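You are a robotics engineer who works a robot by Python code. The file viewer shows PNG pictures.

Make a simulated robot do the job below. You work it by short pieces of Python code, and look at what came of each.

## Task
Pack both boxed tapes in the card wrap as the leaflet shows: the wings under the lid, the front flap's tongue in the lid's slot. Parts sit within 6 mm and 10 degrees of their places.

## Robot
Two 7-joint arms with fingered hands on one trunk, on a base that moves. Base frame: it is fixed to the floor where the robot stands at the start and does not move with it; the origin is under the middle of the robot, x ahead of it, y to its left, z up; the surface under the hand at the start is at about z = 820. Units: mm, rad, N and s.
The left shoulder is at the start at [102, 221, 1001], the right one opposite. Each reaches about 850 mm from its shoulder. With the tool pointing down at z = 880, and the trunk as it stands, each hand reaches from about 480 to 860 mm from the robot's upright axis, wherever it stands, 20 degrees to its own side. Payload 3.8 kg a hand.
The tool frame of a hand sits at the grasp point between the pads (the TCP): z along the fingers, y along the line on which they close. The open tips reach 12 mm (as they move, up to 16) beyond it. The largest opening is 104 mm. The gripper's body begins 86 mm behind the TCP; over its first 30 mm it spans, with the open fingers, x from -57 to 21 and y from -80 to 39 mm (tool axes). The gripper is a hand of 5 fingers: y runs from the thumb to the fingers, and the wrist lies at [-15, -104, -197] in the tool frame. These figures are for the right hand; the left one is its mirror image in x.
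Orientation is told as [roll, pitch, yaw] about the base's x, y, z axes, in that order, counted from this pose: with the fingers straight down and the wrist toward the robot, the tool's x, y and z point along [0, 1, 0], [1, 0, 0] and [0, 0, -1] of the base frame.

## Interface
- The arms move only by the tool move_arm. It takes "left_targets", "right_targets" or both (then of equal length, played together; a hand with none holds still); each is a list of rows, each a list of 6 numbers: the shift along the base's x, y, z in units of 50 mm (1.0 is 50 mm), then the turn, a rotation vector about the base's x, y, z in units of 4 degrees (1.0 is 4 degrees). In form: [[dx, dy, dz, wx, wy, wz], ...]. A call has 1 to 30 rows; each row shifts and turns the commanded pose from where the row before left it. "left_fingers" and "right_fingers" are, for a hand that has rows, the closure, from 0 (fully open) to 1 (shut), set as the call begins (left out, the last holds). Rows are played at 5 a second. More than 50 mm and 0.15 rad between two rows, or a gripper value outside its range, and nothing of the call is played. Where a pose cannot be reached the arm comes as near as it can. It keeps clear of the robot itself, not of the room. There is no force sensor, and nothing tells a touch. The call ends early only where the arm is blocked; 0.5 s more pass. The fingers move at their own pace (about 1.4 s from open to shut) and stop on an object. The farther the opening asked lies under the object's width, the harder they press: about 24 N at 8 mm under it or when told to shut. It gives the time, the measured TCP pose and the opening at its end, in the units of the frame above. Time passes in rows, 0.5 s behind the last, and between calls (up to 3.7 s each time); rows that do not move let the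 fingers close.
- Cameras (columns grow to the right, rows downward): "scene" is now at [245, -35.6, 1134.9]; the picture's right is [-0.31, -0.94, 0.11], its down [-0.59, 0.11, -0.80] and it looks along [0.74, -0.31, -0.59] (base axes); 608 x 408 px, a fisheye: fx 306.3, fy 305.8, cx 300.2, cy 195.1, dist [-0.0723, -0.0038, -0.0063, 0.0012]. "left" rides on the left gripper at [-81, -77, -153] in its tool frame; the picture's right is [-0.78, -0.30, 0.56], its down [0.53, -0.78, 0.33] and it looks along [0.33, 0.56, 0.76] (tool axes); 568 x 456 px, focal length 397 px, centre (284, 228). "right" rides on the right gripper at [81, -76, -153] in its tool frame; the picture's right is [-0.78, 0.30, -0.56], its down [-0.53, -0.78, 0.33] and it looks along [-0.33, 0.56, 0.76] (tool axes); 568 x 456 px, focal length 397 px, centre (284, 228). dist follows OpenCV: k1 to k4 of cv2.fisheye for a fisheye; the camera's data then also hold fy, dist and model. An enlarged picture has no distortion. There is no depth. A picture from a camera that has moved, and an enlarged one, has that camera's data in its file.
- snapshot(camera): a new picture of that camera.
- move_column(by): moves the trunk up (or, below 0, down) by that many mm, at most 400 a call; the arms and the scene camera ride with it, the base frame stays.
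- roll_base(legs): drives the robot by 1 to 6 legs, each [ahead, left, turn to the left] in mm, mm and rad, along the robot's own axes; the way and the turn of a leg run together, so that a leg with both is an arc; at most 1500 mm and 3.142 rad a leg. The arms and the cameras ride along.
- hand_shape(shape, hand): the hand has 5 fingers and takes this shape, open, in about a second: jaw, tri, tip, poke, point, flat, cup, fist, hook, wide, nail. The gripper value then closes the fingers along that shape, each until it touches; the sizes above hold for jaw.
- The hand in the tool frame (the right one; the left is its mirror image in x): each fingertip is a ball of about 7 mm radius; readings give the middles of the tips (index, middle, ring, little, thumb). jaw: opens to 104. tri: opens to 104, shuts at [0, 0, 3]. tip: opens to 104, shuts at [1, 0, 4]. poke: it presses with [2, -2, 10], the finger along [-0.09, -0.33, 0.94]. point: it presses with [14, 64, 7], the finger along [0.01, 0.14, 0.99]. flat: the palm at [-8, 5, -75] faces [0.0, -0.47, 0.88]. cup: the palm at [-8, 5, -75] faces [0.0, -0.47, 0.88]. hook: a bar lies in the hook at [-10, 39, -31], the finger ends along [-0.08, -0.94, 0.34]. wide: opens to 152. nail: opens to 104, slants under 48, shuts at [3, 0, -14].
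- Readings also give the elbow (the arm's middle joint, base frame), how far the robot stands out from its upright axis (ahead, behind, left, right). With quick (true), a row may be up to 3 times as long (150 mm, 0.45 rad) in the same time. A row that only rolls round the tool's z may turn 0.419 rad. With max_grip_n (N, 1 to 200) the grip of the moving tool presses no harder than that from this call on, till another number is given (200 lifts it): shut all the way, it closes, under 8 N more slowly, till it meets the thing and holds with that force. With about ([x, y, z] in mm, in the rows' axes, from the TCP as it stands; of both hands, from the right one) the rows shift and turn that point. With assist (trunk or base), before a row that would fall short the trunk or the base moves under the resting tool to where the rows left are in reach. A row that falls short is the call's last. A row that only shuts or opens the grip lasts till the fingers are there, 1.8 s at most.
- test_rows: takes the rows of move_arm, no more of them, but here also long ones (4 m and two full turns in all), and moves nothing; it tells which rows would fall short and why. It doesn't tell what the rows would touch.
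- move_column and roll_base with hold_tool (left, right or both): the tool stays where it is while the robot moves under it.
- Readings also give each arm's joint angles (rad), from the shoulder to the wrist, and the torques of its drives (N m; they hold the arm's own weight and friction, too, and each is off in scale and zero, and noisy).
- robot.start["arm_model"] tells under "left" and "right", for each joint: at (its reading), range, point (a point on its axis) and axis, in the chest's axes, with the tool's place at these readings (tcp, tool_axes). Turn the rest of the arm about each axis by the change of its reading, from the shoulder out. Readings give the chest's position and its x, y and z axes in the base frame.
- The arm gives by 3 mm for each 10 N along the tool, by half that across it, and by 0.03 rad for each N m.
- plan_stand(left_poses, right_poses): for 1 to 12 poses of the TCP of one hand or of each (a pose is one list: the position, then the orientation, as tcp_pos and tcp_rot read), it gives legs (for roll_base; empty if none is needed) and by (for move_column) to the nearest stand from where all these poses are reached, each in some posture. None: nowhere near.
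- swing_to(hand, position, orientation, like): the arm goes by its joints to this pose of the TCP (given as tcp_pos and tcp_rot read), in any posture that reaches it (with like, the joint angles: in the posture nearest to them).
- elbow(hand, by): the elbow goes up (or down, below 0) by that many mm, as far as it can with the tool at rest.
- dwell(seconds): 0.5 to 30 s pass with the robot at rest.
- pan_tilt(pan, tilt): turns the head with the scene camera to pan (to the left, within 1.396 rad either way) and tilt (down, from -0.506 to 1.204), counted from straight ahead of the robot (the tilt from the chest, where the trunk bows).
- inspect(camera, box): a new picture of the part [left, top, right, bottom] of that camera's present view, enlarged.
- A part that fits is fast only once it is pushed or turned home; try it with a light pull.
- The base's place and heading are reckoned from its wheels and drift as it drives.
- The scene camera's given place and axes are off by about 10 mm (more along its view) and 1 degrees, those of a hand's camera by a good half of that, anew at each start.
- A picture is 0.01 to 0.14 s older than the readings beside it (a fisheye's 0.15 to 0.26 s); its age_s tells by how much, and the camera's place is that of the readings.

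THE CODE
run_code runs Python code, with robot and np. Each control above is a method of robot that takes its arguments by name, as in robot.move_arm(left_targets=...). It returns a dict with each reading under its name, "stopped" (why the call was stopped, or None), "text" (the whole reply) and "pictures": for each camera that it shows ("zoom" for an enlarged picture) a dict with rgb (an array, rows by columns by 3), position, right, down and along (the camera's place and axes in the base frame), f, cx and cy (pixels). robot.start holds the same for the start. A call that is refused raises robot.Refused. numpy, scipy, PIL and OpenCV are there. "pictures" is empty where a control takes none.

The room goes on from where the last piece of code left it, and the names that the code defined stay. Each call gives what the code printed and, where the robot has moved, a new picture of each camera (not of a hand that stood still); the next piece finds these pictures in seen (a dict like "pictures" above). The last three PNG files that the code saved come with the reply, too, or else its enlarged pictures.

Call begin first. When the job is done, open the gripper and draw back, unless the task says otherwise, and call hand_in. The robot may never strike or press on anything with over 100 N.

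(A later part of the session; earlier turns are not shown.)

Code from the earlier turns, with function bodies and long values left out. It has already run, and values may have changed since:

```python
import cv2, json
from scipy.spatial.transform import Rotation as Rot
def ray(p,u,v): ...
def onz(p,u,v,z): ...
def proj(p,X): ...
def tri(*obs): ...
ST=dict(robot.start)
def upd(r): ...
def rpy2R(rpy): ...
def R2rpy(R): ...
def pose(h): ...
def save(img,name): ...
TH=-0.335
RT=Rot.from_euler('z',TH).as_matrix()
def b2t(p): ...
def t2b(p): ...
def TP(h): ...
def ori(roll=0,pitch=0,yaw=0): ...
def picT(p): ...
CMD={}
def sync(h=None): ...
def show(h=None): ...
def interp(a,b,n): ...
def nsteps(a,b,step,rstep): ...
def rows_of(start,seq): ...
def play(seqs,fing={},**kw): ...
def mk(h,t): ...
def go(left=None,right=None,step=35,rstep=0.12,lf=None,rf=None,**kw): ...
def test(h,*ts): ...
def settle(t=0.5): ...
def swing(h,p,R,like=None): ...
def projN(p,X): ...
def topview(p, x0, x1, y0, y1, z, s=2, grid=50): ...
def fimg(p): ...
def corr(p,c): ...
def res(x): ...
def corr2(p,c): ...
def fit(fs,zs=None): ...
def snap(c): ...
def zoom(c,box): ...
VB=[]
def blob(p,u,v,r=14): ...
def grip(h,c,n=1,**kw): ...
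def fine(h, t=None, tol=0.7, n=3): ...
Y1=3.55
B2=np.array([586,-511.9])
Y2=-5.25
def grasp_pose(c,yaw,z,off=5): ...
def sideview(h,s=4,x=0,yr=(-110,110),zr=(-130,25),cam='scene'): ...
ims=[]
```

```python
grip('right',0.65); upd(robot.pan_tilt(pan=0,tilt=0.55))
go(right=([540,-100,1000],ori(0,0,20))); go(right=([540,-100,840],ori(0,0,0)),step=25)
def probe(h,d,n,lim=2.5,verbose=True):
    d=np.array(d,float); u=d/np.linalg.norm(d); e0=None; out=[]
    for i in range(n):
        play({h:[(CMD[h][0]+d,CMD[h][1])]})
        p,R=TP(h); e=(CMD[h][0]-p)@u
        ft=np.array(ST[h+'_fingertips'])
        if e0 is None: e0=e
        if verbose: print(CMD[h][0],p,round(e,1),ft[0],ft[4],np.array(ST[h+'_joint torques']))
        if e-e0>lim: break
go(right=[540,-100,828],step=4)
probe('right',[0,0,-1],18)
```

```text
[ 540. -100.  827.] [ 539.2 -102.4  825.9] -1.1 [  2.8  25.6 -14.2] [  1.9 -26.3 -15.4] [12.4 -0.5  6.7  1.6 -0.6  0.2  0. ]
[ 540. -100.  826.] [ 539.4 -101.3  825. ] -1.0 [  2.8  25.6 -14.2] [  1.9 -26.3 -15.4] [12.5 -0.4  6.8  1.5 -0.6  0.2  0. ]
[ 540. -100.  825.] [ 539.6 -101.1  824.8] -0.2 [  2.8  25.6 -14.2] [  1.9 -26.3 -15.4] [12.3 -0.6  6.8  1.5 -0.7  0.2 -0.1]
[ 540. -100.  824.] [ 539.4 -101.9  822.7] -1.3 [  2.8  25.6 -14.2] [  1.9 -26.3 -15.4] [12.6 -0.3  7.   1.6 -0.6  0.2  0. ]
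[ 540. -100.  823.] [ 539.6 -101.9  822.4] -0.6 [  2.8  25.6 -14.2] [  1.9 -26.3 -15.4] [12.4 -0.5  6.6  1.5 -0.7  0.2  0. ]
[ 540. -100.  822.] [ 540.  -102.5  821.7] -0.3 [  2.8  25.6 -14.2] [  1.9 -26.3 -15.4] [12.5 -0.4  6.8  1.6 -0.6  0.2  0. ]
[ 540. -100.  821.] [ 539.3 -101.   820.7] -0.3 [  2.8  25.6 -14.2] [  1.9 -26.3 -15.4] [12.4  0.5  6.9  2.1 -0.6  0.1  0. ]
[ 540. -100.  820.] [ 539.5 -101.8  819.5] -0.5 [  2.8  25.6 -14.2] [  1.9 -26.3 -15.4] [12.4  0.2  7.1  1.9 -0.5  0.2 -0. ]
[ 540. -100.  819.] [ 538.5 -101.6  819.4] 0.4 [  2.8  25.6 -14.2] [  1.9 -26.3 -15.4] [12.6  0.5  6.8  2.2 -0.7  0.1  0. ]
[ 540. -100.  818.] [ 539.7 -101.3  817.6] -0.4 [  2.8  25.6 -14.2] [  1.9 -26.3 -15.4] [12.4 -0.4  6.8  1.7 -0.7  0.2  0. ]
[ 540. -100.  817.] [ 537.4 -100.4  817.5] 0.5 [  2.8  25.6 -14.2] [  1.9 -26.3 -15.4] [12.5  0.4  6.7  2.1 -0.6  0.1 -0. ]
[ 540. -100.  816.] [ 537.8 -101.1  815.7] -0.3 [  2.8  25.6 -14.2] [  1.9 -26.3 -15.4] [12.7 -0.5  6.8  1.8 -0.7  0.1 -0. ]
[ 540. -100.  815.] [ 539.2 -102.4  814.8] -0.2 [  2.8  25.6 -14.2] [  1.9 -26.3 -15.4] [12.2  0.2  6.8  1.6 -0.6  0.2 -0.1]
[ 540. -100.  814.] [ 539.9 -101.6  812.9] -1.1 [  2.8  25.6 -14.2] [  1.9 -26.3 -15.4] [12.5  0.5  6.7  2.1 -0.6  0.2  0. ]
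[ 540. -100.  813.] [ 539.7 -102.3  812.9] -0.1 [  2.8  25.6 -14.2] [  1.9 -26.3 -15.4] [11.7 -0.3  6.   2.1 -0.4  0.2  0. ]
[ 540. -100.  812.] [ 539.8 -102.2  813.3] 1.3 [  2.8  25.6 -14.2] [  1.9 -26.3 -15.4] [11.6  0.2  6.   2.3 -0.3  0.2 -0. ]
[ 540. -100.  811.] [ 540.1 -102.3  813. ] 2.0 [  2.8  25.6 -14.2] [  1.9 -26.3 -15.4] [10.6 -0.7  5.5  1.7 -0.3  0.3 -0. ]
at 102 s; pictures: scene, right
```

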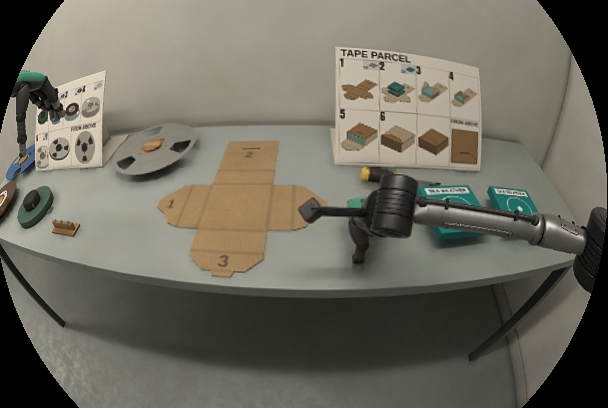

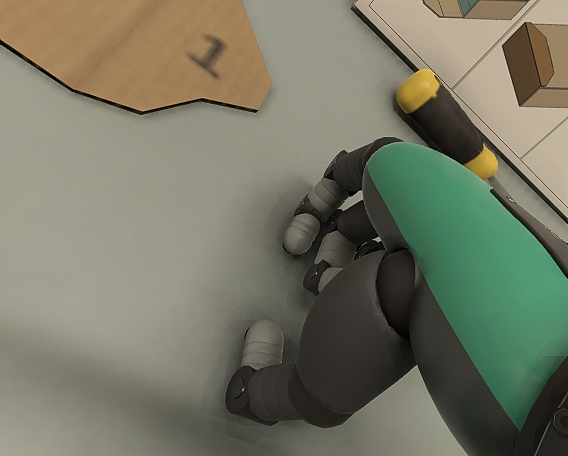

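```python
go(right=[540,-100,830],step=8); go(right=[540,-150,960])
upd(robot.hand_shape(shape='wide',hand='right')); grip('right',0)
def grasp_pose(c,yaw,z,off=5,oy=3):
    R=ori(0,0,yaw); p=np.r_[c,z]+R[:,0]*off-R[:,1]*oy
    return p,R
B1=np.array([587.3,-322.3])
go(right=grasp_pose(B1,Y1,940)); go(right=grasp_pose(B1,Y1,880),step=15); print(fine('right',grasp_pose(B1,Y1,880)))
p=snap('right'); uv=projN(p,np.r_[B1+[-7,-0.4],867.2]).astype(int); print(onz(p,*blob(p,uv[0],uv[1],24),867.2))
go(right=CMD['right'][0]+[0,0,-26],step=8); print(fine('right',grasp_pose(B1,Y1,854)))
grip('right',0.12,2); print(ST['right_gripper_width'],ST['right_fingertips'])
grip('right',0.3,3,max_grip_n=20); print(ST['right_gripper_width'],ST['right_fingertips']); show('right')
z=zoom('scene',[420,170,520,270])
```

```text
[ 583.8 -316.2  882.3]
[ 580.6 -322.7  867.2]
[ 584.2 -319.   855.6]
141.6 [[6.6, 75.4, -9.2], [-11.1, 74.8, -6.7], [-28.3, 74.3, -9.5], [-43.4, 68.4, -27.1], [0.6, -79.0, -10.7]]
141.6 [[6.6, 75.4, -9.2], [-11.1, 74.8, -6.7], [-27.8, 73.3, -9.0], [-43.4, 68.4, -27.1], [0.6, -79.0, -10.7]]
right T [ 584.5 -318.8  856. ] rpy [0.2 0.1 3.3] err [-0.9  0.   1. ] rerr [ 0.2  0.1 -0.2] w 141.6 elb [ 188.3 -486.8 1089.6] q [1.494, 1.218, -1.461, 1.768, 1.101, -0.915, 0.634]
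at 115 s; pictures: scene, right, 209_zoom.png
```

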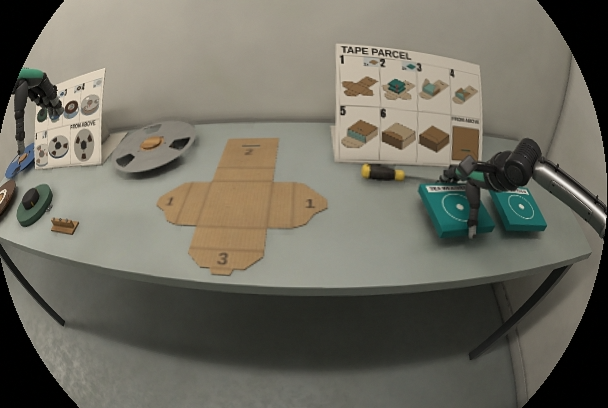

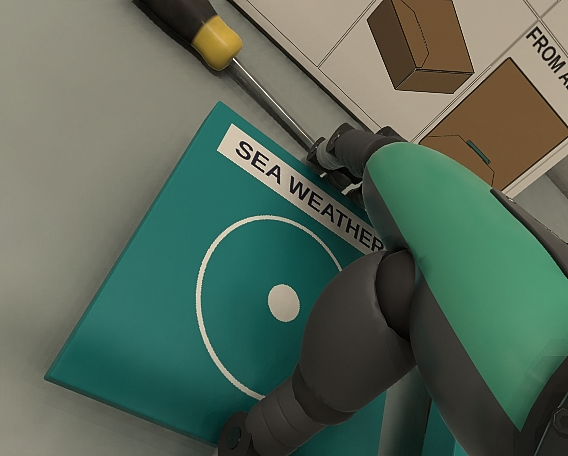

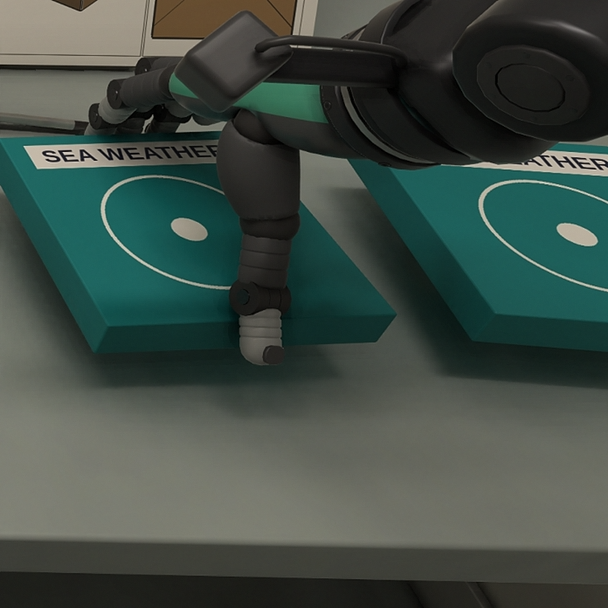

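```python
def boxtop(p,guess,z,show_=True):
    return topview(p,guess[0]-95,guess[0]+95,guess[1]-95,guess[1]+95,z,s=3,grid=20)
p0=snap('right')
go(right=CMD['right'][0]+[0,0,10],step=3); settle(); show('right'); print(ST['right_fingertips'])
p1=snap('right'); save(np.hstack([p0['rgb'],p1['rgb']]),'a.png')
z=zoom('scene',[420,170,520,270])
```

```text
right T [ 584.9 -318.7  869. ] rpy [0.2 0.1 3.3] err [-0.5  0.1  4. ] rerr [ 0.2  0.1 -0.2] w 127.6 elb [ 187.  -486.3 1090.3] q [1.511, 1.222, -1.443, 1.772, 1.122, -0.941, 0.618]
[[5.7, 68.3, -4.0], [-11.2, 68.7, -3.0], [-27.2, 69.6, -7.4], [-42.9, 63.1, -22.9], [0.5, -67.4, -3.3]]
at 116 s; pictures: scene, right, a.png
```

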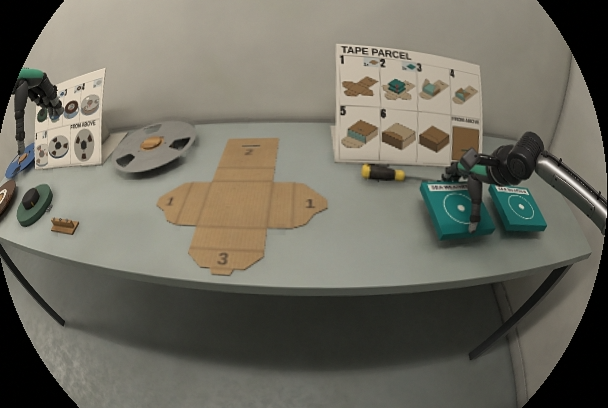

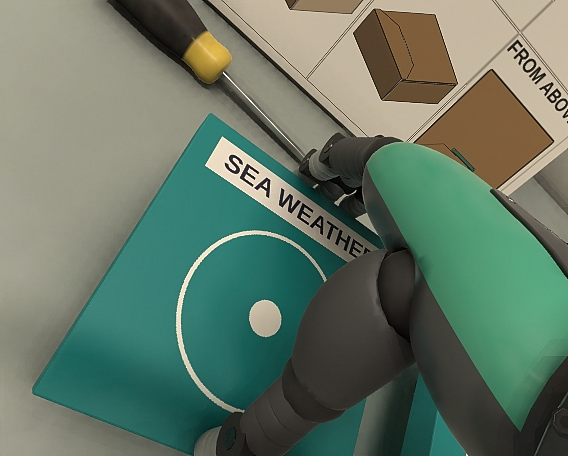

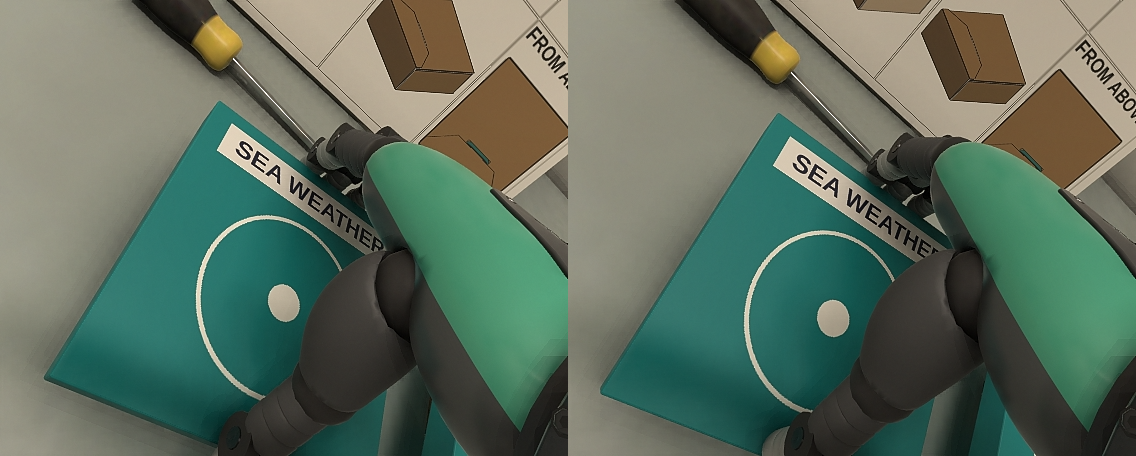

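```python
grip('right',0,2); go(right=CMD['right'][0]+[0,0,15],step=8); settle()
p=snap('right'); uv=projN(p,np.r_[B1+[-7,-0.4],867.2]).astype(int); print(onz(p,*blob(p,uv[0],uv[1],24),867.2))
save(boxtop(p,B1,867.2),'a.png')
show('right')
```

```text
[ 577.  -323.3  867.2]
right T [ 585.2 -320.7  879.4] rpy [0.2 0.1 3.3] err [-0.2 -2.  -0.6] rerr [ 0.2  0.1 -0.2] w 151.3 elb [ 187.7 -488.3 1095.9] q [1.525, 1.23, -1.429, 1.782, 1.138, -0.965, 0.609]
at 119 s; pictures: scene, right, a.png
```

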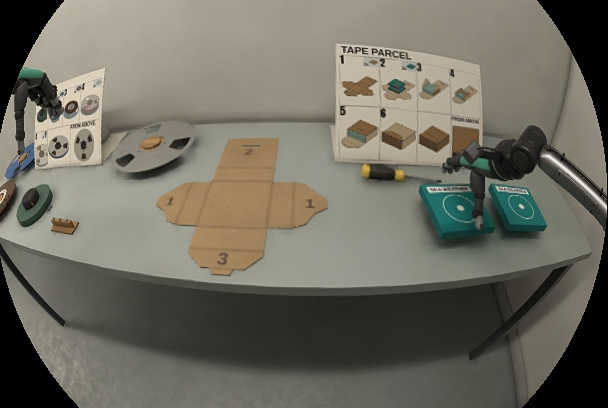

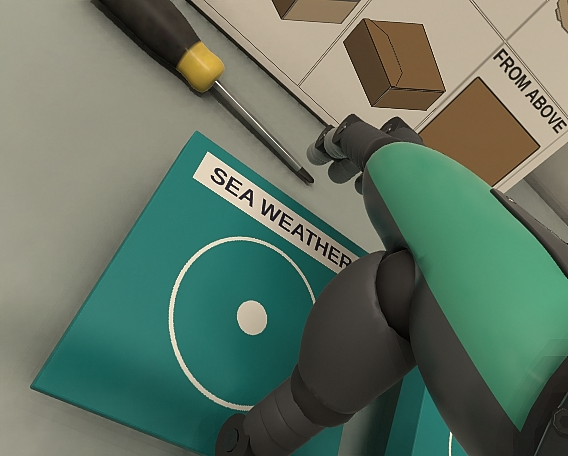

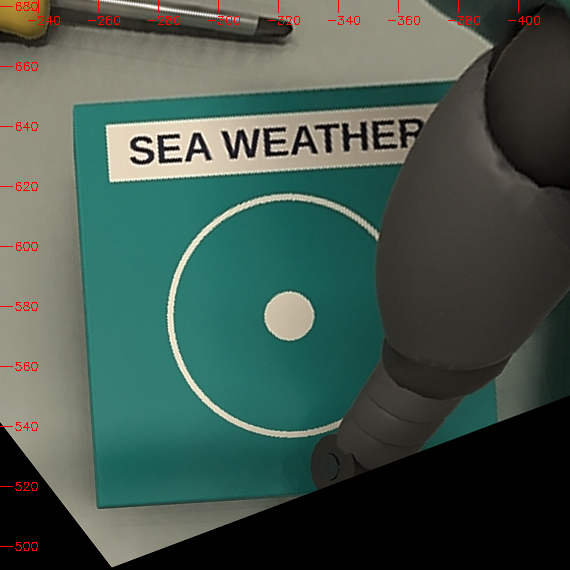

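```python
B1=np.array([584,-323.]); Y1=3.4
g=grasp_pose(B1,Y1,880,oy=1); go(right=g); go(right=grasp_pose(B1,Y1,851,oy=1),step=6); settle(); show('right')
grip('right',0.25,4,max_grip_n=200); print(ST['right_gripper_width'],ST['right_fingertips']); show('right')
p0=snap('right')
for i in range(5):
    go(right=CMD['right'][0]+[0,0,2]); p1=snap('right'); print(TP('right')[0],ST['right_gripper_width'],ST['right_fingertips'],blob(p1,287,305,30),ST['right_joint torques'])
    if ST['right_gripper_width']<135: break
save(np.hstack([p0['rgb'],p1['rgb']]),'a.png')
```

```text
right T [ 582.3 -318.7  850.9] rpy [0.2 0.1 3.3] err [-0.4 -0.6 -0.1] rerr [ 0.2  0.1 -0.1] w 151.3 elb [ 188.5 -486.9 1093.3] q [1.524, 1.227, -1.503, 1.778, 1.1, -0.901, 0.648]
142.0 [[5.9, 73.3, -6.0], [-11.0, 74.1, -6.5], [-29.0, 71.1, -5.8], [-42.9, 65.8, -25.0], [0.0, -83.4, -15.0]]
right T [ 582.4 -317.3  853.7] rpy [0.2 0.1 3.3] err [-0.3  0.8  2.7] rerr [ 0.2  0.1 -0.1] w 142.0 elb [ 188.5 -486.9 1093.3] q [1.525, 1.225, -1.499, 1.777, 1.103, -0.904, 0.646]
[ 582.4 -318.8  855.8] 142.0 [[5.9, 73.3, -6.0], [-11.0, 74.1, -6.5], [-29.0, 71.1, -5.8], [-42.9, 65.8, -25.0], [1.2, -81.7, -14.3]] (np.float64(282.8065265442802), np.float64(309.09775257104286)) [10.02, 2.05, 6.21, 0.75, -0.33, 0.33, -0.03]
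[ 581.1 -316.4  854.7] 143.6 [[6.6, 72.3, -5.4], [-11.0, 74.1, -6.5], [-29.0, 71.1, -5.8], [-42.9, 65.8, -25.0], [0.2, -80.6, -14.5]] (np.float64(281.6559595199926), np.float64(310.2883013042532)) [10.27, 1.59, 6.28, 0.95, -0.25, 0.44, -0.03]
[ 582.9 -319.1  857.1] 140.6 [[6.7, 71.8, -5.0], [-10.9, 72.9, -5.2], [-27.0, 69.9, -6.6], [-43.6, 65.2, -25.7], [0.4, -79.5, -13.5]] (np.float64(278.90479782135657), np.float64(311.52233376496815)) [10.64, 2.08, 6.73, 0.71, -0.2, 0.38, -0.12]
[ 582.9 -318.4  858.5] 138.1 [[6.3, 70.8, -4.7], [-11.1, 71.2, -4.8], [-27.2, 69.0, -5.3], [-43.0, 63.5, -23.6], [0.2, -79.9, -11.1]] (np.float64(275.90923079798404), np.float64(314.640779481301)) [10.71, 0.79, 6.82, 0.82, -0.14, 0.4, -0.05]
[ 581.2 -318.1  860.4] 136.7 [[5.9, 68.2, -3.9], [-10.7, 71.7, -3.8], [-27.3, 67.6, -4.3], [-43.3, 62.0, -23.3], [0.2, -79.1, -10.9]] (np.float64(272.3763985706754), np.float64(318.0419278308242)) [10.66, 1.83, 7.02, 1.1, -0.25, 0.46, -0.01]
at 126 s; pictures: scene, right, a.png
```

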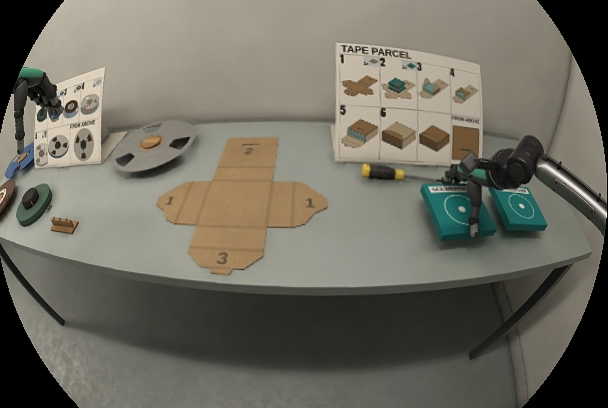

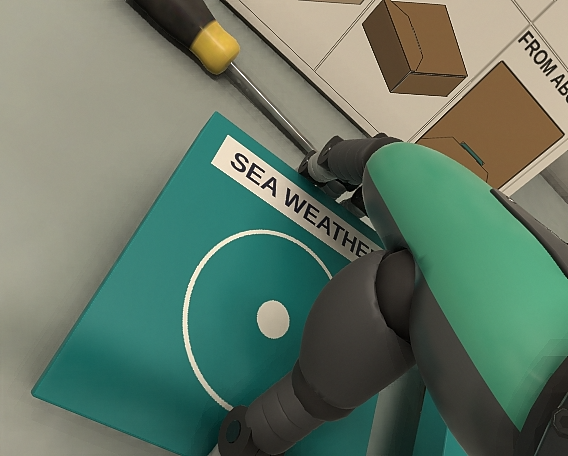

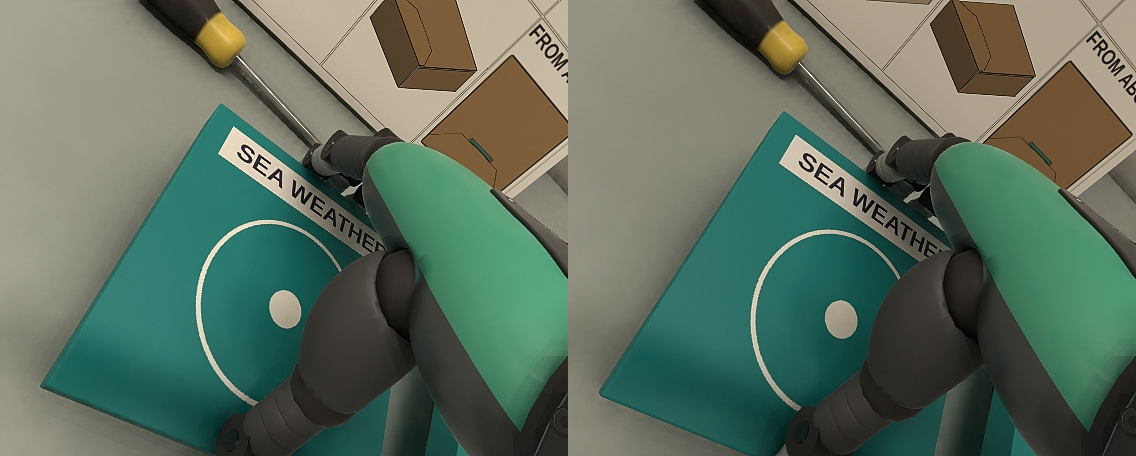

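```python
grip('right',0,2); go(right=CMD['right'][0]+[0,0,40],step=10); go(right=([520,-250,1020],ori()))
upd(robot.hand_shape(shape='tip',hand='right')); upd(robot.hand_shape(shape='tip',hand='left'))
for c in(0,0.2,0.4):
    grip('right',c,2); print(c,ST['right_gripper_width'],ST['right_fingertips'])
upd(robot.pan_tilt(pan=-1.1,tilt=0.8)); ps=snap('scene')
```

```text
0 103.8 [[0.0, 57.8, 2.4], [-9.0, -3.6, -47.2], [-25.1, -6.7, -54.4], [-35.8, -7.5, -61.9], [0.1, -59.4, 2.5]]
0.2 80.3 [[0.1, 47.9, 4.0], [-9.3, -4.3, -47.7], [-25.3, -7.3, -56.5], [-36.9, -9.3, -61.5], [0.2, -48.8, 3.0]]
0.4 60.5 [[0.1, 38.2, 3.8], [-8.6, -3.2, -47.7], [-25.3, -6.9, -55.3], [-36.4, -8.9, -62.3], [0.1, -38.3, 3.2]]
at 137 s; pictures: scene, right
```

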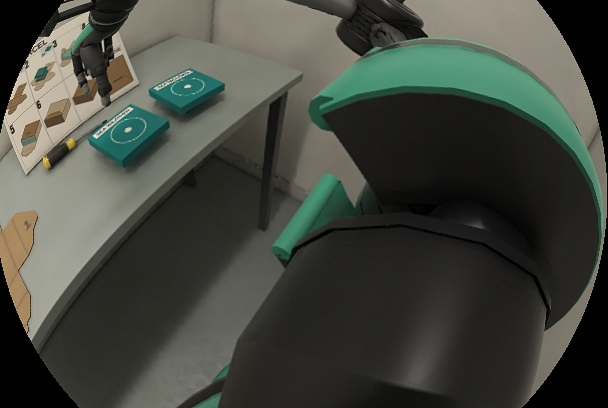

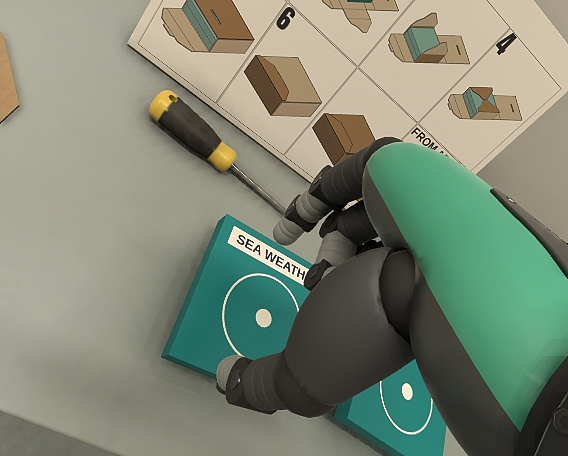

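```python
print('wall foot',onz(ps,300,203,0),onz(ps,235,168,0),'leg',onz(ps,263,229,0),'corner',onz(ps,303,74,819.5))
def hold_poses(c,yaw,z,gap,phi=20):
    # z: height of tip centres; gap: distance from tip centre to box side
    out={}
    Rz=Rot.from_euler('z',yaw,degrees=True).as_matrix()
    for h,sg in(('left',1),('right',-1)):
        R=Rz@ori(-sg*phi,0,0)
        tip=np.r_[c,z]+Rz@np.array([0,sg*(67+gap),0])
        out[h]=(tip-R@np.array([0,0,3.5]),R)
    return out
hp=hold_poses(B2,Y2,857.5,7); print(hp['right'][1].round(2),hp['right'][0])
def bp(t): return [float(x) for x in np.r_[t2b(t[0]),R2rpy(RT@t[1])]]
hp1=hold_poses(B1,Y1,857.5,7)
r=robot.plan_stand(left_poses=[bp(hp['left']),bp(hp1['left'])],right_poses=[bp(hp['right']),bp(hp1['right'])]); print(r['text'])
print(ST['stands out'])
```

```text
wall foot [  395.9 -1039.6     0. ] [  815.2 -1050.4     0. ] leg [ 471.9 -796.8    0. ] corner [ 424.2 -835.7  819.5]
[[ 0.1  1.   0. ]
 [ 0.9 -0.1  0.3]
 [ 0.3  0.  -0.9]] [ 579.1 -586.8  860.8]
legs: [[75.0, -225.0, 0.0]]
by: 0.0
[570.0, 382.0, 572.0, 557.0]
at 137 s; pictures: scene
```

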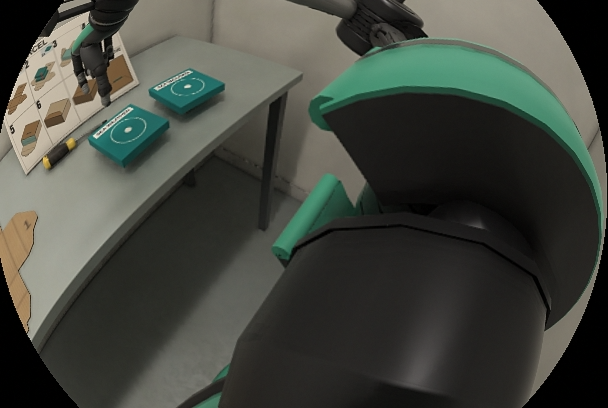

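```python
upd(robot.pan_tilt(pan=0,tilt=0.6))
go(left=([500,200,1050],ori(-20,0,0)),right=([500,-200,1050],ori(20,0,0)),lf=0.2,rf=0.2)
def drive(dx,dy,dth=0,**kw):
    r=upd(robot.roll_base(legs=[[dx,dy,dth]],**kw)); 
    x,y,th=ST['robot x, y, heading']; print('base',b2t([x,y,0])[:2],np.degrees(th-TH),r['stopped']); 
    return r
def drive_keep(dx,dy):
    # carry commanded poses along with the base
    x,y,th=ST['robot x, y, heading']; a=b2t([x,y,0])
    r=drive(dx,dy); x2,y2,th2=ST['robot x, y, heading']; b=b2t([x2,y2,0]); D=Rot.from_euler('z',th2-th).as_matrix()
    for h in CMD: CMD[h]=(b+D@(CMD[h][0]-a),D@CMD[h][1])
    show()
drive_keep(40,-330)
```

```text
base [  44.8 -327.6] -0.05729577951308237 None
left T [ 539.7 -132.9 1052.3] rpy [-19.7  -0.1   0.3] err [-6.5 -1.9  2.3] rerr [ 0.3 -0.1  0.7] w 80.4 elb [ 211.2  165.8 1121.1] q [1.698, 1.292, -1.14, 2.121, 1.464, -1.239, 0.976]
right T [ 539.8 -531.  1047.8] rpy [20.5 -0.1  0.1] err [-3.6  0.  -2.2] rerr [ 0.5 -0.1  0.5] w 84.6 elb [ 202.7 -823.7 1129.5] q [1.833, 1.318, -1.297, 2.128, 1.492, -1.19, 0.974]
at 142 s; pictures: scene, right, left
```

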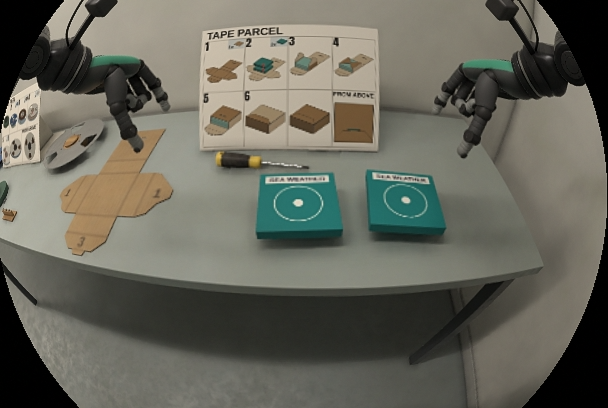

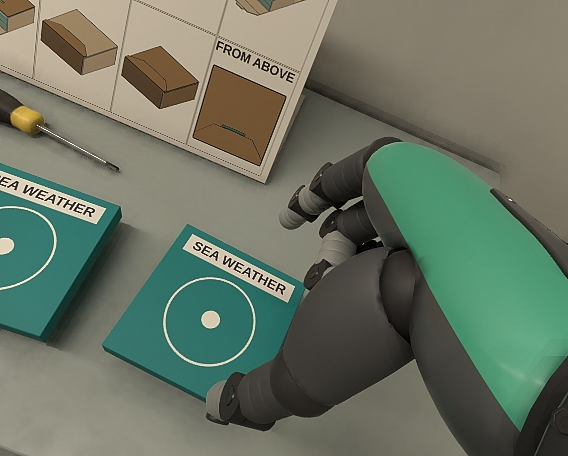

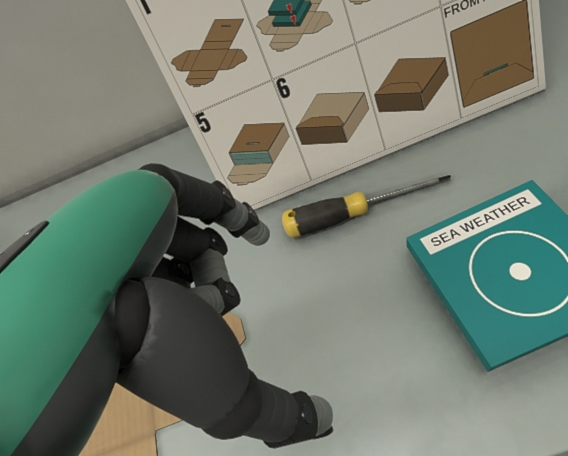

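```python
sync()
def findbox(p,guess,z,dbg=False):
    s=3; x1=guess[0]+100; y1=guess[1]+100
    im=topview(p,guess[0]-100,x1,guess[1]-100,y1,z,s=s,grid=0).astype(float)
    teal=(im[...,1]-im[...,0]>35)
    rt=np.median(im[...,0][teal]); gt=np.median(im[...,1][teal])
    white=((im[...,0]>rt+65)&(im[...,1]>gt+20)).astype(np.uint8)
    n,lab,st,cen=cv2.connectedComponentsWithStats(white)
    dot=None;label=None
    for i in range(1,n):
        a=st[i,4]/s/s
        if st[i,0]==0 or st[i,1]==0: continue
        if 150<a<300 and abs(st[i,2]-st[i,3])<8 and st[i,2]<20*s and np.hypot(*(cen[i]-300))<150: dot=np.array([x1-cen[i][1]/s,y1-cen[i][0]/s])
    for i in range(1,n):
        a=st[i,4]/s/s
        if 700<a<2400 and st[i,2]>50*s and st[i,3]<50*s and st[i,0]>0 and st[i,1]>0 and cen[i][1]<250:
            m=(lab==i); xs=np.where(m.any(0))[0]; xs=xs[15:-25]
            top=np.array([np.where(m[:,x])[0][0] for x in xs]); bot=np.array([np.where(m[:,x])[0][-1] for x in xs])
            ok=np.abs((bot-top)-np.median(bot-top))<2
            k=np.polyfit(xs[ok],(top+bot)[ok]/2,1)[0]; label=-np.degrees(np.arctan(k))
    if dbg: save(im,'dbg.png')
    if dot is None: return None,label
    a=np.radians(label or 0)
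    return dot+7.9*np.array([np.cos(a),np.sin(a)]),label
print(findbox(VB[2],B2,867.2),findbox(VB[1],B1,867.2))
pl=snap('left');pr=snap('right')
print(findbox(pl,B1,867.2),findbox(pr,B1,867.2),findbox(pr,B2,867.2))
hp=hold_poses(B1,Y1,960,22); go(**hp); settle(); show()
pl=snap('left');pr=snap('right')
print(findbox(pl,B1,867.2),findbox(pr,B1,867.2))
```

```text
(array([ 585.8, -511.9]), np.float64(-5.320667859341121)) (array([ 587.5, -322. ]), np.float64(3.5094280890503464))
(array([ 577.5, -317.9]), np.float64(2.8515110429834483)) (None, np.float64(2.923549409764363)) (array([ 585.5, -507. ]), np.float64(-5.3776381619943106))
left T [ 579.3 -228.4  962.4] rpy [-20.3   0.1   3.3] err [ 0.7  4.5 -0.9] rerr [-0.3  0.  -0.1] w 80.4 elb [ 290.3  117.7 1088.5] q [1.566, 0.972, -1.278, 2.066, 1.068, -1.189, 1.304]
right T [ 587.  -408.6  964.8] rpy [19.9  0.1  3.4] err [-2.4  4.4  1.5] rerr [-0.1  0.1  0. ] w 84.6 elb [ 301.4 -764.1 1110. ] q [1.716, 0.93, -1.435, 1.99, 1.175, -1.082, 1.204]
(array([ 578.7, -317.2]), np.float64(2.9412618722906054)) (array([ 576.8, -318.3]), np.float64(3.0564247962954383))
at 145 s; pictures: scene, right, left
```

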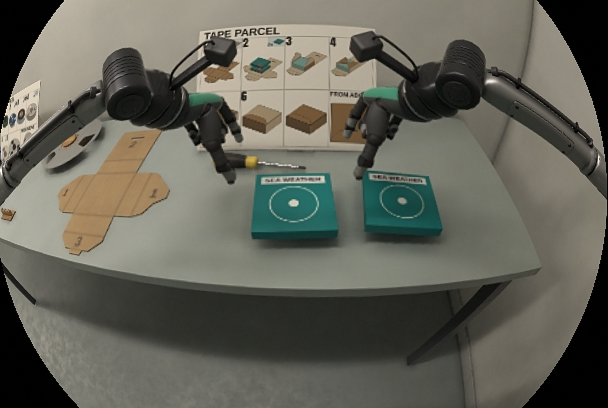

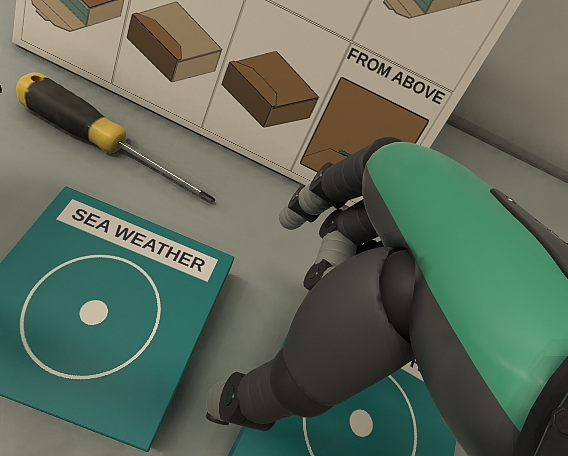

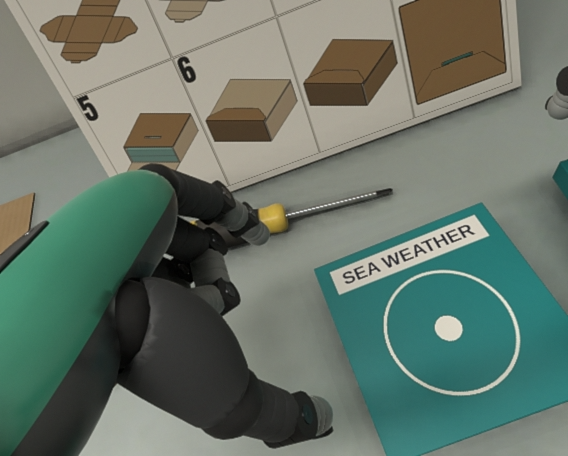

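```python
def trim(k=0.7,hs=('left','right')):
    for h in hs:
        p,R=TP(h); CMD[h]=(CMD[h][0]+k*(p-CMD[h][0]),Rot.from_rotvec(k*Rot.from_matrix(R@CMD[h][1].T).as_rotvec()).as_matrix()@CMD[h][1])
def tips(h):
    p,R=TP(h); return np.array(ST[h+'_fingertips'])@R.T+p
B1=np.array([577.7,-317.8]); Y1=3.0
trim(); go(**hold_poses(B1,Y1,900,16),step=15); trim(0.5); show()
go(**hold_poses(B1,Y1,858,16),step=8); show(); trim(0.5)
def rel(c,yaw):
    Rz=Rot.from_euler('z',yaw,degrees=True).as_matrix()
    return [ (tips(h)[[0,4]]-np.r_[c,0])@Rz for h in('left','right')]
for gap in(12,9,7.5,6,4.5):
    go(**hold_poses(B1,Y1,858,gap),step=2)
    a=rel(B1,Y1); print(gap,a[0].ravel(),a[1].ravel(),[np.array(ST[h+'_fingertips'])[[0,4],0] for h in('left','right')],[TP(h)[0]-CMD[h][0] for h in('left','right')])
    print('   ',np.array(ST['left_joint torques']),np.array(ST['right_joint torques']))
```

```text
left T [ 571.9 -233.7  903.6] rpy [-20.2   0.1   3.3] err [-0.7  0.   0.2] rerr [-0.1  0.   0.1] w 80.4 elb [ 284.5  120.7 1070.2] q [1.471, 0.981, -1.36, 2.089, 0.918, -1.093, 1.374]
right T [ 582.2 -400.4  905.1] rpy [19.9  0.1  3.4] err [0.  0.8 0.9] rerr [-0.   0.   0.2] w 84.6 elb [ 303.7 -765.3 1086.1] q [1.6, 0.922, -1.485, 2.007, 1.016, -1.0, 1.276]
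left T [ 573.9 -232.   860.9] rpy [-20.    0.1   2.9] err [ 0.6  1.7 -0.4] rerr [ 0.   0.1 -0.1] w 80.4 elb [ 282.2  115.8 1053.8] q [1.391, 0.969, -1.396, 2.054, 0.82, -1.023, 1.389]
right T [ 583.4 -400.5  860.5] rpy [19.9  0.1  2.9] err [ 1.3  1.4 -0.8] rerr [-0.1  0.1 -0.1] w 84.6 elb [ 301.9 -761.4 1068.2] q [1.522, 0.908, -1.532, 1.979, 0.901, -0.93, 1.325]
12 [ 47.1  79.4 859.5 -50.8  79.6 861.1] [ 50.3 -79.  857.1 -49.8 -79.4 858.4] [array([ 0. , -0.5]), array([ 0. , -0.2])] [array([-1. ,  0.9,  2.7]), array([ 0.7, -0.1, -0.2])]
    [17.7  1.8  4.8  1.8 -0.4  0.8  0.1] [12.3  0.6  7.2  1.4 -0.4  0.6 -0.1]
9 [ 47.7  75.5 857.3 -50.2  75.7 859.1] [ 48.9 -77.1 857.4 -51.2 -77.5 858.7] [array([ 0. , -0.5]), array([ 0. , -0.2])] [array([-0.4,  0. ,  0.6]), array([-0.6, -1.3,  0.1])]
    [18.4  1.8  5.5  2.2 -0.3  0.8 -0. ] [12.3  0.1  7.1  1.6 -0.4  0.6 -0. ]
7.5 [ 48.4  74.5 858.2 -49.4  74.7 860. ] [ 49.1 -73.6 855.6 -51.  -73.9 856.9] [array([ 0. , -0.5]), array([ 0. , -0.2])] [array([0.3, 0.5, 1.5]), array([-0.5,  0.8, -1.7])]
    [18.3  1.2  5.   1.9 -0.4  0.9  0.1] [12.1  0.4  7.   2.  -0.4  0.5  0. ]
6 [ 50.1  73.3 858.  -48.   75.7 858. ] [ 49.5 -73.9 856.7 -50.6 -74.2 858. ] [array([-0.9,  1.2]), array([ 0. , -0.2])] [array([1.1, 1.4, 0.1]), array([-0. , -0.9, -0.6])]
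    [17.3  1.3  5.   2.4 -0.3  1.2  0.1] [12.6 -0.3  7.3  2.  -0.4  0.7  0. ]
4.5 [ 50.1  73.5 857.8 -48.9  75.7 859.6] [ 47.8 -73.7 856.6 -50.9 -74.1 857.5] [array([0.2, 1.4]), array([ 0. , -0.5])] [array([1. , 2.5, 1.3]), array([-1.7, -2.3, -0.7])]
    [16.9  1.1  5.   3.6 -0.3  1.6  0.3] [12.6 -1.1  7.5  2.7 -0.3  1.   0.1]
at 151 s; pictures: scene, right, left
```

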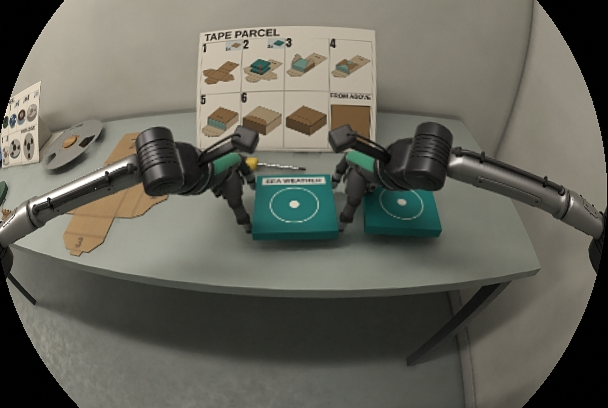

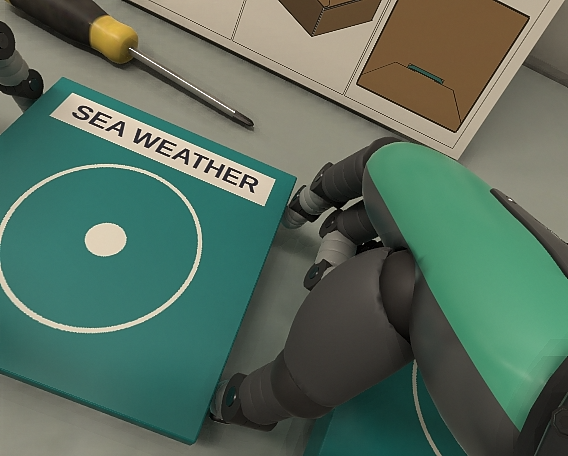

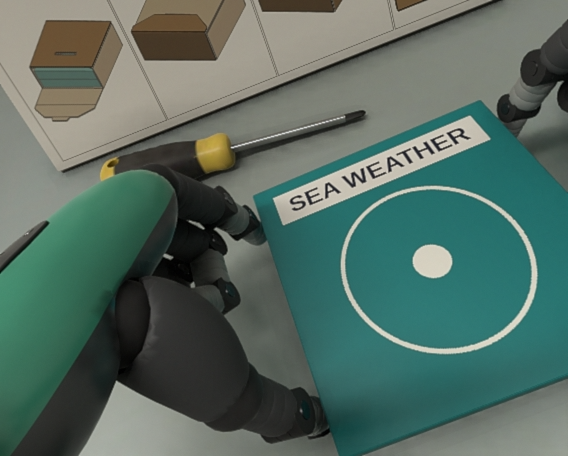

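```python
def rep(c,yaw):
    a=rel(c,yaw); print(a[0].ravel(),a[1].ravel(),[np.array(ST[h+'_fingertips'])[[0,4],0] for h in('left','right')],[TP(h)[0]-CMD[h][0] for h in('left','right')])
    print('   ',np.array(ST['left_joint torques']),np.array(ST['right_joint torques']))
for gap in(3,1.5):
    go(**hold_poses(B1,Y1,858,gap),step=2); rep(B1,Y1)
go(**hold_poses(B1,Y1,873,1.5),step=3); settle(); rep(B1,Y1)
pl=snap('left');pr=snap('right')
print(findbox(pl,B1,882.2),findbox(pr,B1,882.2))
```

```text
[ 30.4  70.5 857.8 -31.1  73.3 857.9] [ 47.6 -74.4 856.3 -51.9 -73.8 857.2] [array([-0.7,  1.9]), array([-1. , -0.5])] [array([0.3, 1.8, 1.2]), array([-1.5, -3.4, -1.1])]
    [18.4 -0.3  5.8  4.3 -0.2  2.1  0.3] [12.  -2.   7.7  3.2 -0.2  1.4  0.1]
[ 45.7  71.7 857.2 -44.3  74.4 858.5] [ 48.5 -72.6 856.2 -49.6 -73.8 856.7] [array([0.6, 2.8]), array([-0.2, -1.7])] [array([1.4, 3.1, 0.6]), array([-0.1, -3.9, -0.7])]
    [18.  -0.7  5.4  4.1  0.1  2.6  0.2] [12.6 -2.7  7.6  3.6 -0.   1.8  0.2]
[ 46.1  71.7 872.1 -47.9  74.4 871.5] [ 41.9 -73.6 871.1 -38.1 -74.4 871.3] [array([0.8, 3.7]), array([-0.7, -2. ])] [array([-0.4,  2.5, -0.1]), array([ 2.2, -4.4, -0.4])]
    [18.9  0.   5.7  4.  -0.2  2.8  0.3] [12.9 -3.1  8.   4.   0.2  1.8  0.1]
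(array([ 576.4, -319.5]), np.float64(0.2895990860382922)) (array([ 576.3, -320.4]), np.float64(0.6152516735247632))
at 155 s; pictures: scene, right, left
```

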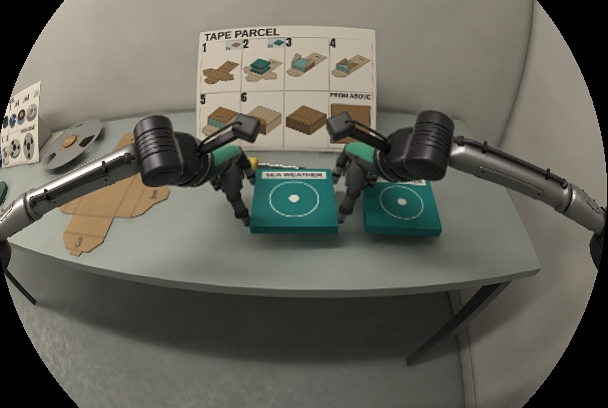

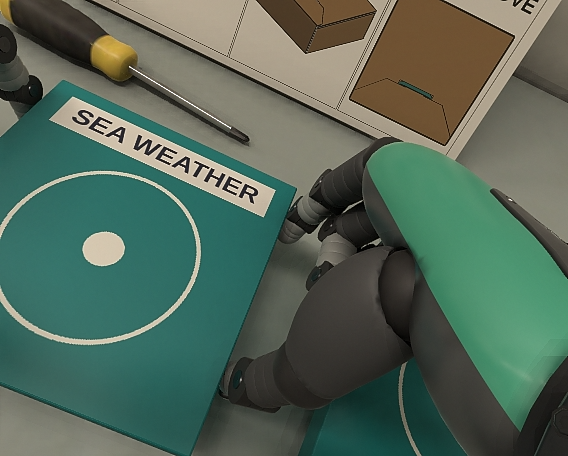

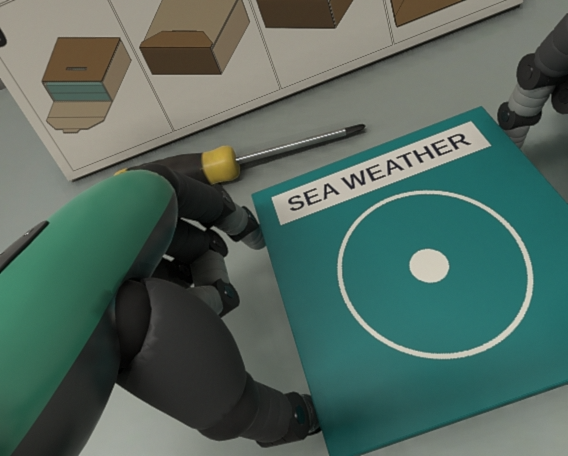

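```python
for i in range(6):
    settle(0.6); pl=snap('left');pr=snap('right')
    print(ST['left_gripper_width'],ST['right_gripper_width'],tri((pl,*blob(pl,429,266,32)),(pr,*blob(pr,103,248,32))),findbox(pl,B1,882.2)[1]); 
rep(B1,Y1)
```

```text
79.8 84.0 (array([ 570.4, -320.2,  880.6]), [0.2, 0.2]) 1.05397418725969
79.9 78.6 (array([ 570.7, -320.1,  881.8]), [0.2, 0.2]) 1.4823409185013097
80.0 78.8 (array([ 570.8, -320.2,  881.6]), [0.1, 0.1]) 1.6852865673189412
80.0 80.1 (array([ 570.9, -320.1,  881.4]), [0.2, 0.2]) 1.7524335920098608
80.0 80.1 (array([ 571. , -320.2,  881.3]), [0.2, 0.2]) 1.731426118161628
80.0 80.1 (array([ 571. , -320.2,  881.3]), [0.2, 0.2]) 1.7424119904631983
[ 47.3  72.3 871.4 -48.4  73.6 871.9] [ 47.2 -75.  871.6 -45.6 -75.6 871.5] [array([1.4, 3. ]), array([-2.3, -3.3])] [array([-0.6,  2.4, -0.4]), array([ 1.7, -4.1, -0.4])]
    [18.5 -0.1  5.6  4.3 -0.1  2.5  0.1] [13.1 -2.7  8.   3.3 -0.1  1.7  0.1]
at 158 s; pictures: scene
```

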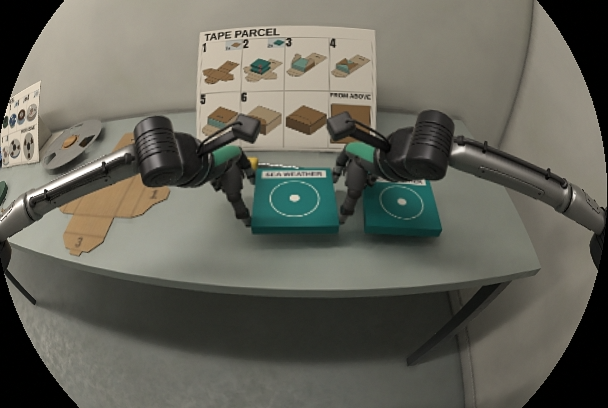

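```python
go(**hold_poses(B1,Y1,863,1.5),step=3); settle(); rep(B1,Y1)
drive_keep(0,10); rep(B1+[0,10],Y1); print(ST['left_gripper_width'],ST['right_gripper_width'])
```

```text
[ 48.1  71.3 863.  -47.6  72.9 863.3] [ 48.2 -73.9 862.3 -45.7 -74.4 862.1] [array([1.4, 3. ]), array([-2. , -3.3])] [array([0.3, 1.6, 1.1]), array([ 1.5, -3.1,  0.1])]
    [18.4 -0.5  5.5  4.4 -0.1  2.5  0.3] [12.6 -2.8  8.2  3.5 -0.   1.7  0.1]
base [  44.3 -319.3] 0.17188733853924712 None
left T [ 574.7 -238.3  865.9] rpy [-19.9   0.1   3.1] err [ 1.4 -0.  -0.4] rerr [ 0.1  0.1 -0.1] w 80.0 elb [ 292.3  122.2 1054.9] q [1.419, 0.929, -1.407, 2.053, 0.817, -1.058, 1.419]
right T [ 582.5 -382.   866. ] rpy [19.9  0.1  2.6] err [ 1.3 -4.6 -0.3] rerr [-0.1  0.1 -0.7] w 80.7 elb [ 309.8 -743.7 1071.3] q [1.548, 0.881, -1.543, 1.986, 0.899, -0.956, 1.358]
[ 48.3  69.6 861.5 -47.4  71.2 861.8] [ 47.7 -75.4 861.9 -46.4 -76.6 862.4] [array([1.4, 3. ]), array([-2. , -3.7])] [array([ 1.4, -0. , -0.4]), array([ 1.3, -4.6, -0.3])]
    [18.5 -0.1  5.1  4.3 -0.1  2.4  0.3] [12.6 -2.6  8.2  3.8  0.   1.8  0.1]
80.0 80.7
at 161 s; pictures: scene, right, left
```

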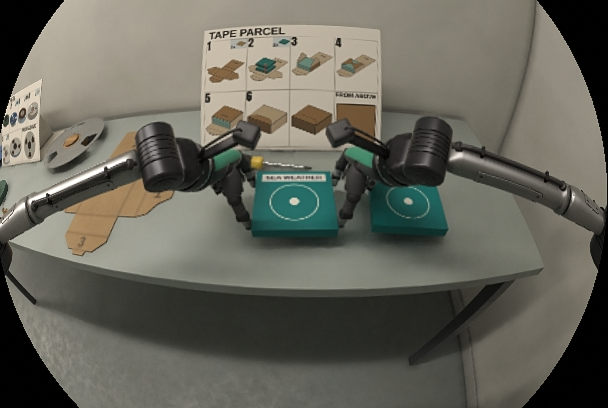

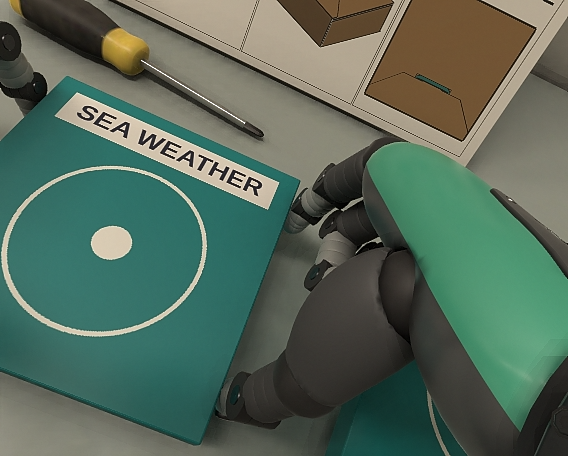

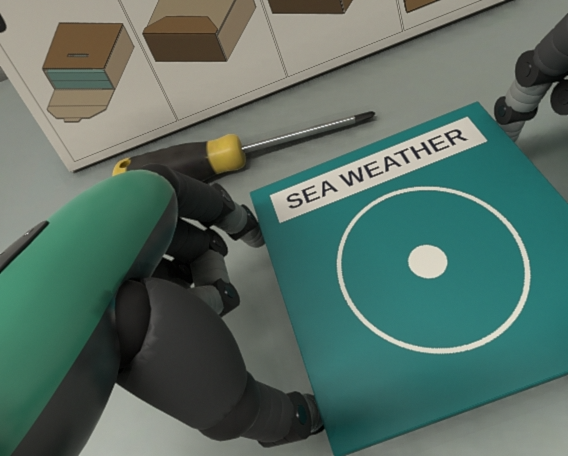

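```python
def both(d=(0,0,0),dyaw=0,c=None,rv=None,**kw):
    if c is None: c=(CMD['left'][0]+CMD['right'][0])/2
    D=Rot.from_euler('z',dyaw,degrees=True).as_matrix() if rv is None else Rot.from_rotvec(np.radians(rv)).as_matrix()
    return go(**{h:(c+D@(CMD[h][0]-c)+np.array(d),D@CMD[h][1]) for h in('left','right')},**kw)
both((0,0,25),step=5); 
drive_keep(0,450); print(np.array(ST['left_joint torques']),np.array(ST['right_joint torques']))
```

```text
base [ 38.9 132.3] -0.2864788975654119 None
left T [573.3 205.9 890.9] rpy [-19.9   0.1   2.5] err [ 4.8 -2.9 -0.4] rerr [ 0.1  0.1 -0.2] w 80.0 elb [ 293.9  565.2 1060.3] q [1.456, 0.934, -1.372, 2.066, 0.878, -1.103, 1.396]
right T [579.3  61.9 891.5] rpy [19.7  0.1  2.1] err [ 4.  -7.7  0.2] rerr [-0.3  0.1 -0.7] w 81.0 elb [ 303.3 -304.  1079.1] q [1.585, 0.887, -1.51, 2.002, 0.958, -1.0, 1.333]
[18.4 -0.4  5.5  3.9 -0.1  2.7  0.3] [12.8 -3.1  7.9  3.3  0.   1.6  0.1]
at 166 s; pictures: scene, right, left
```

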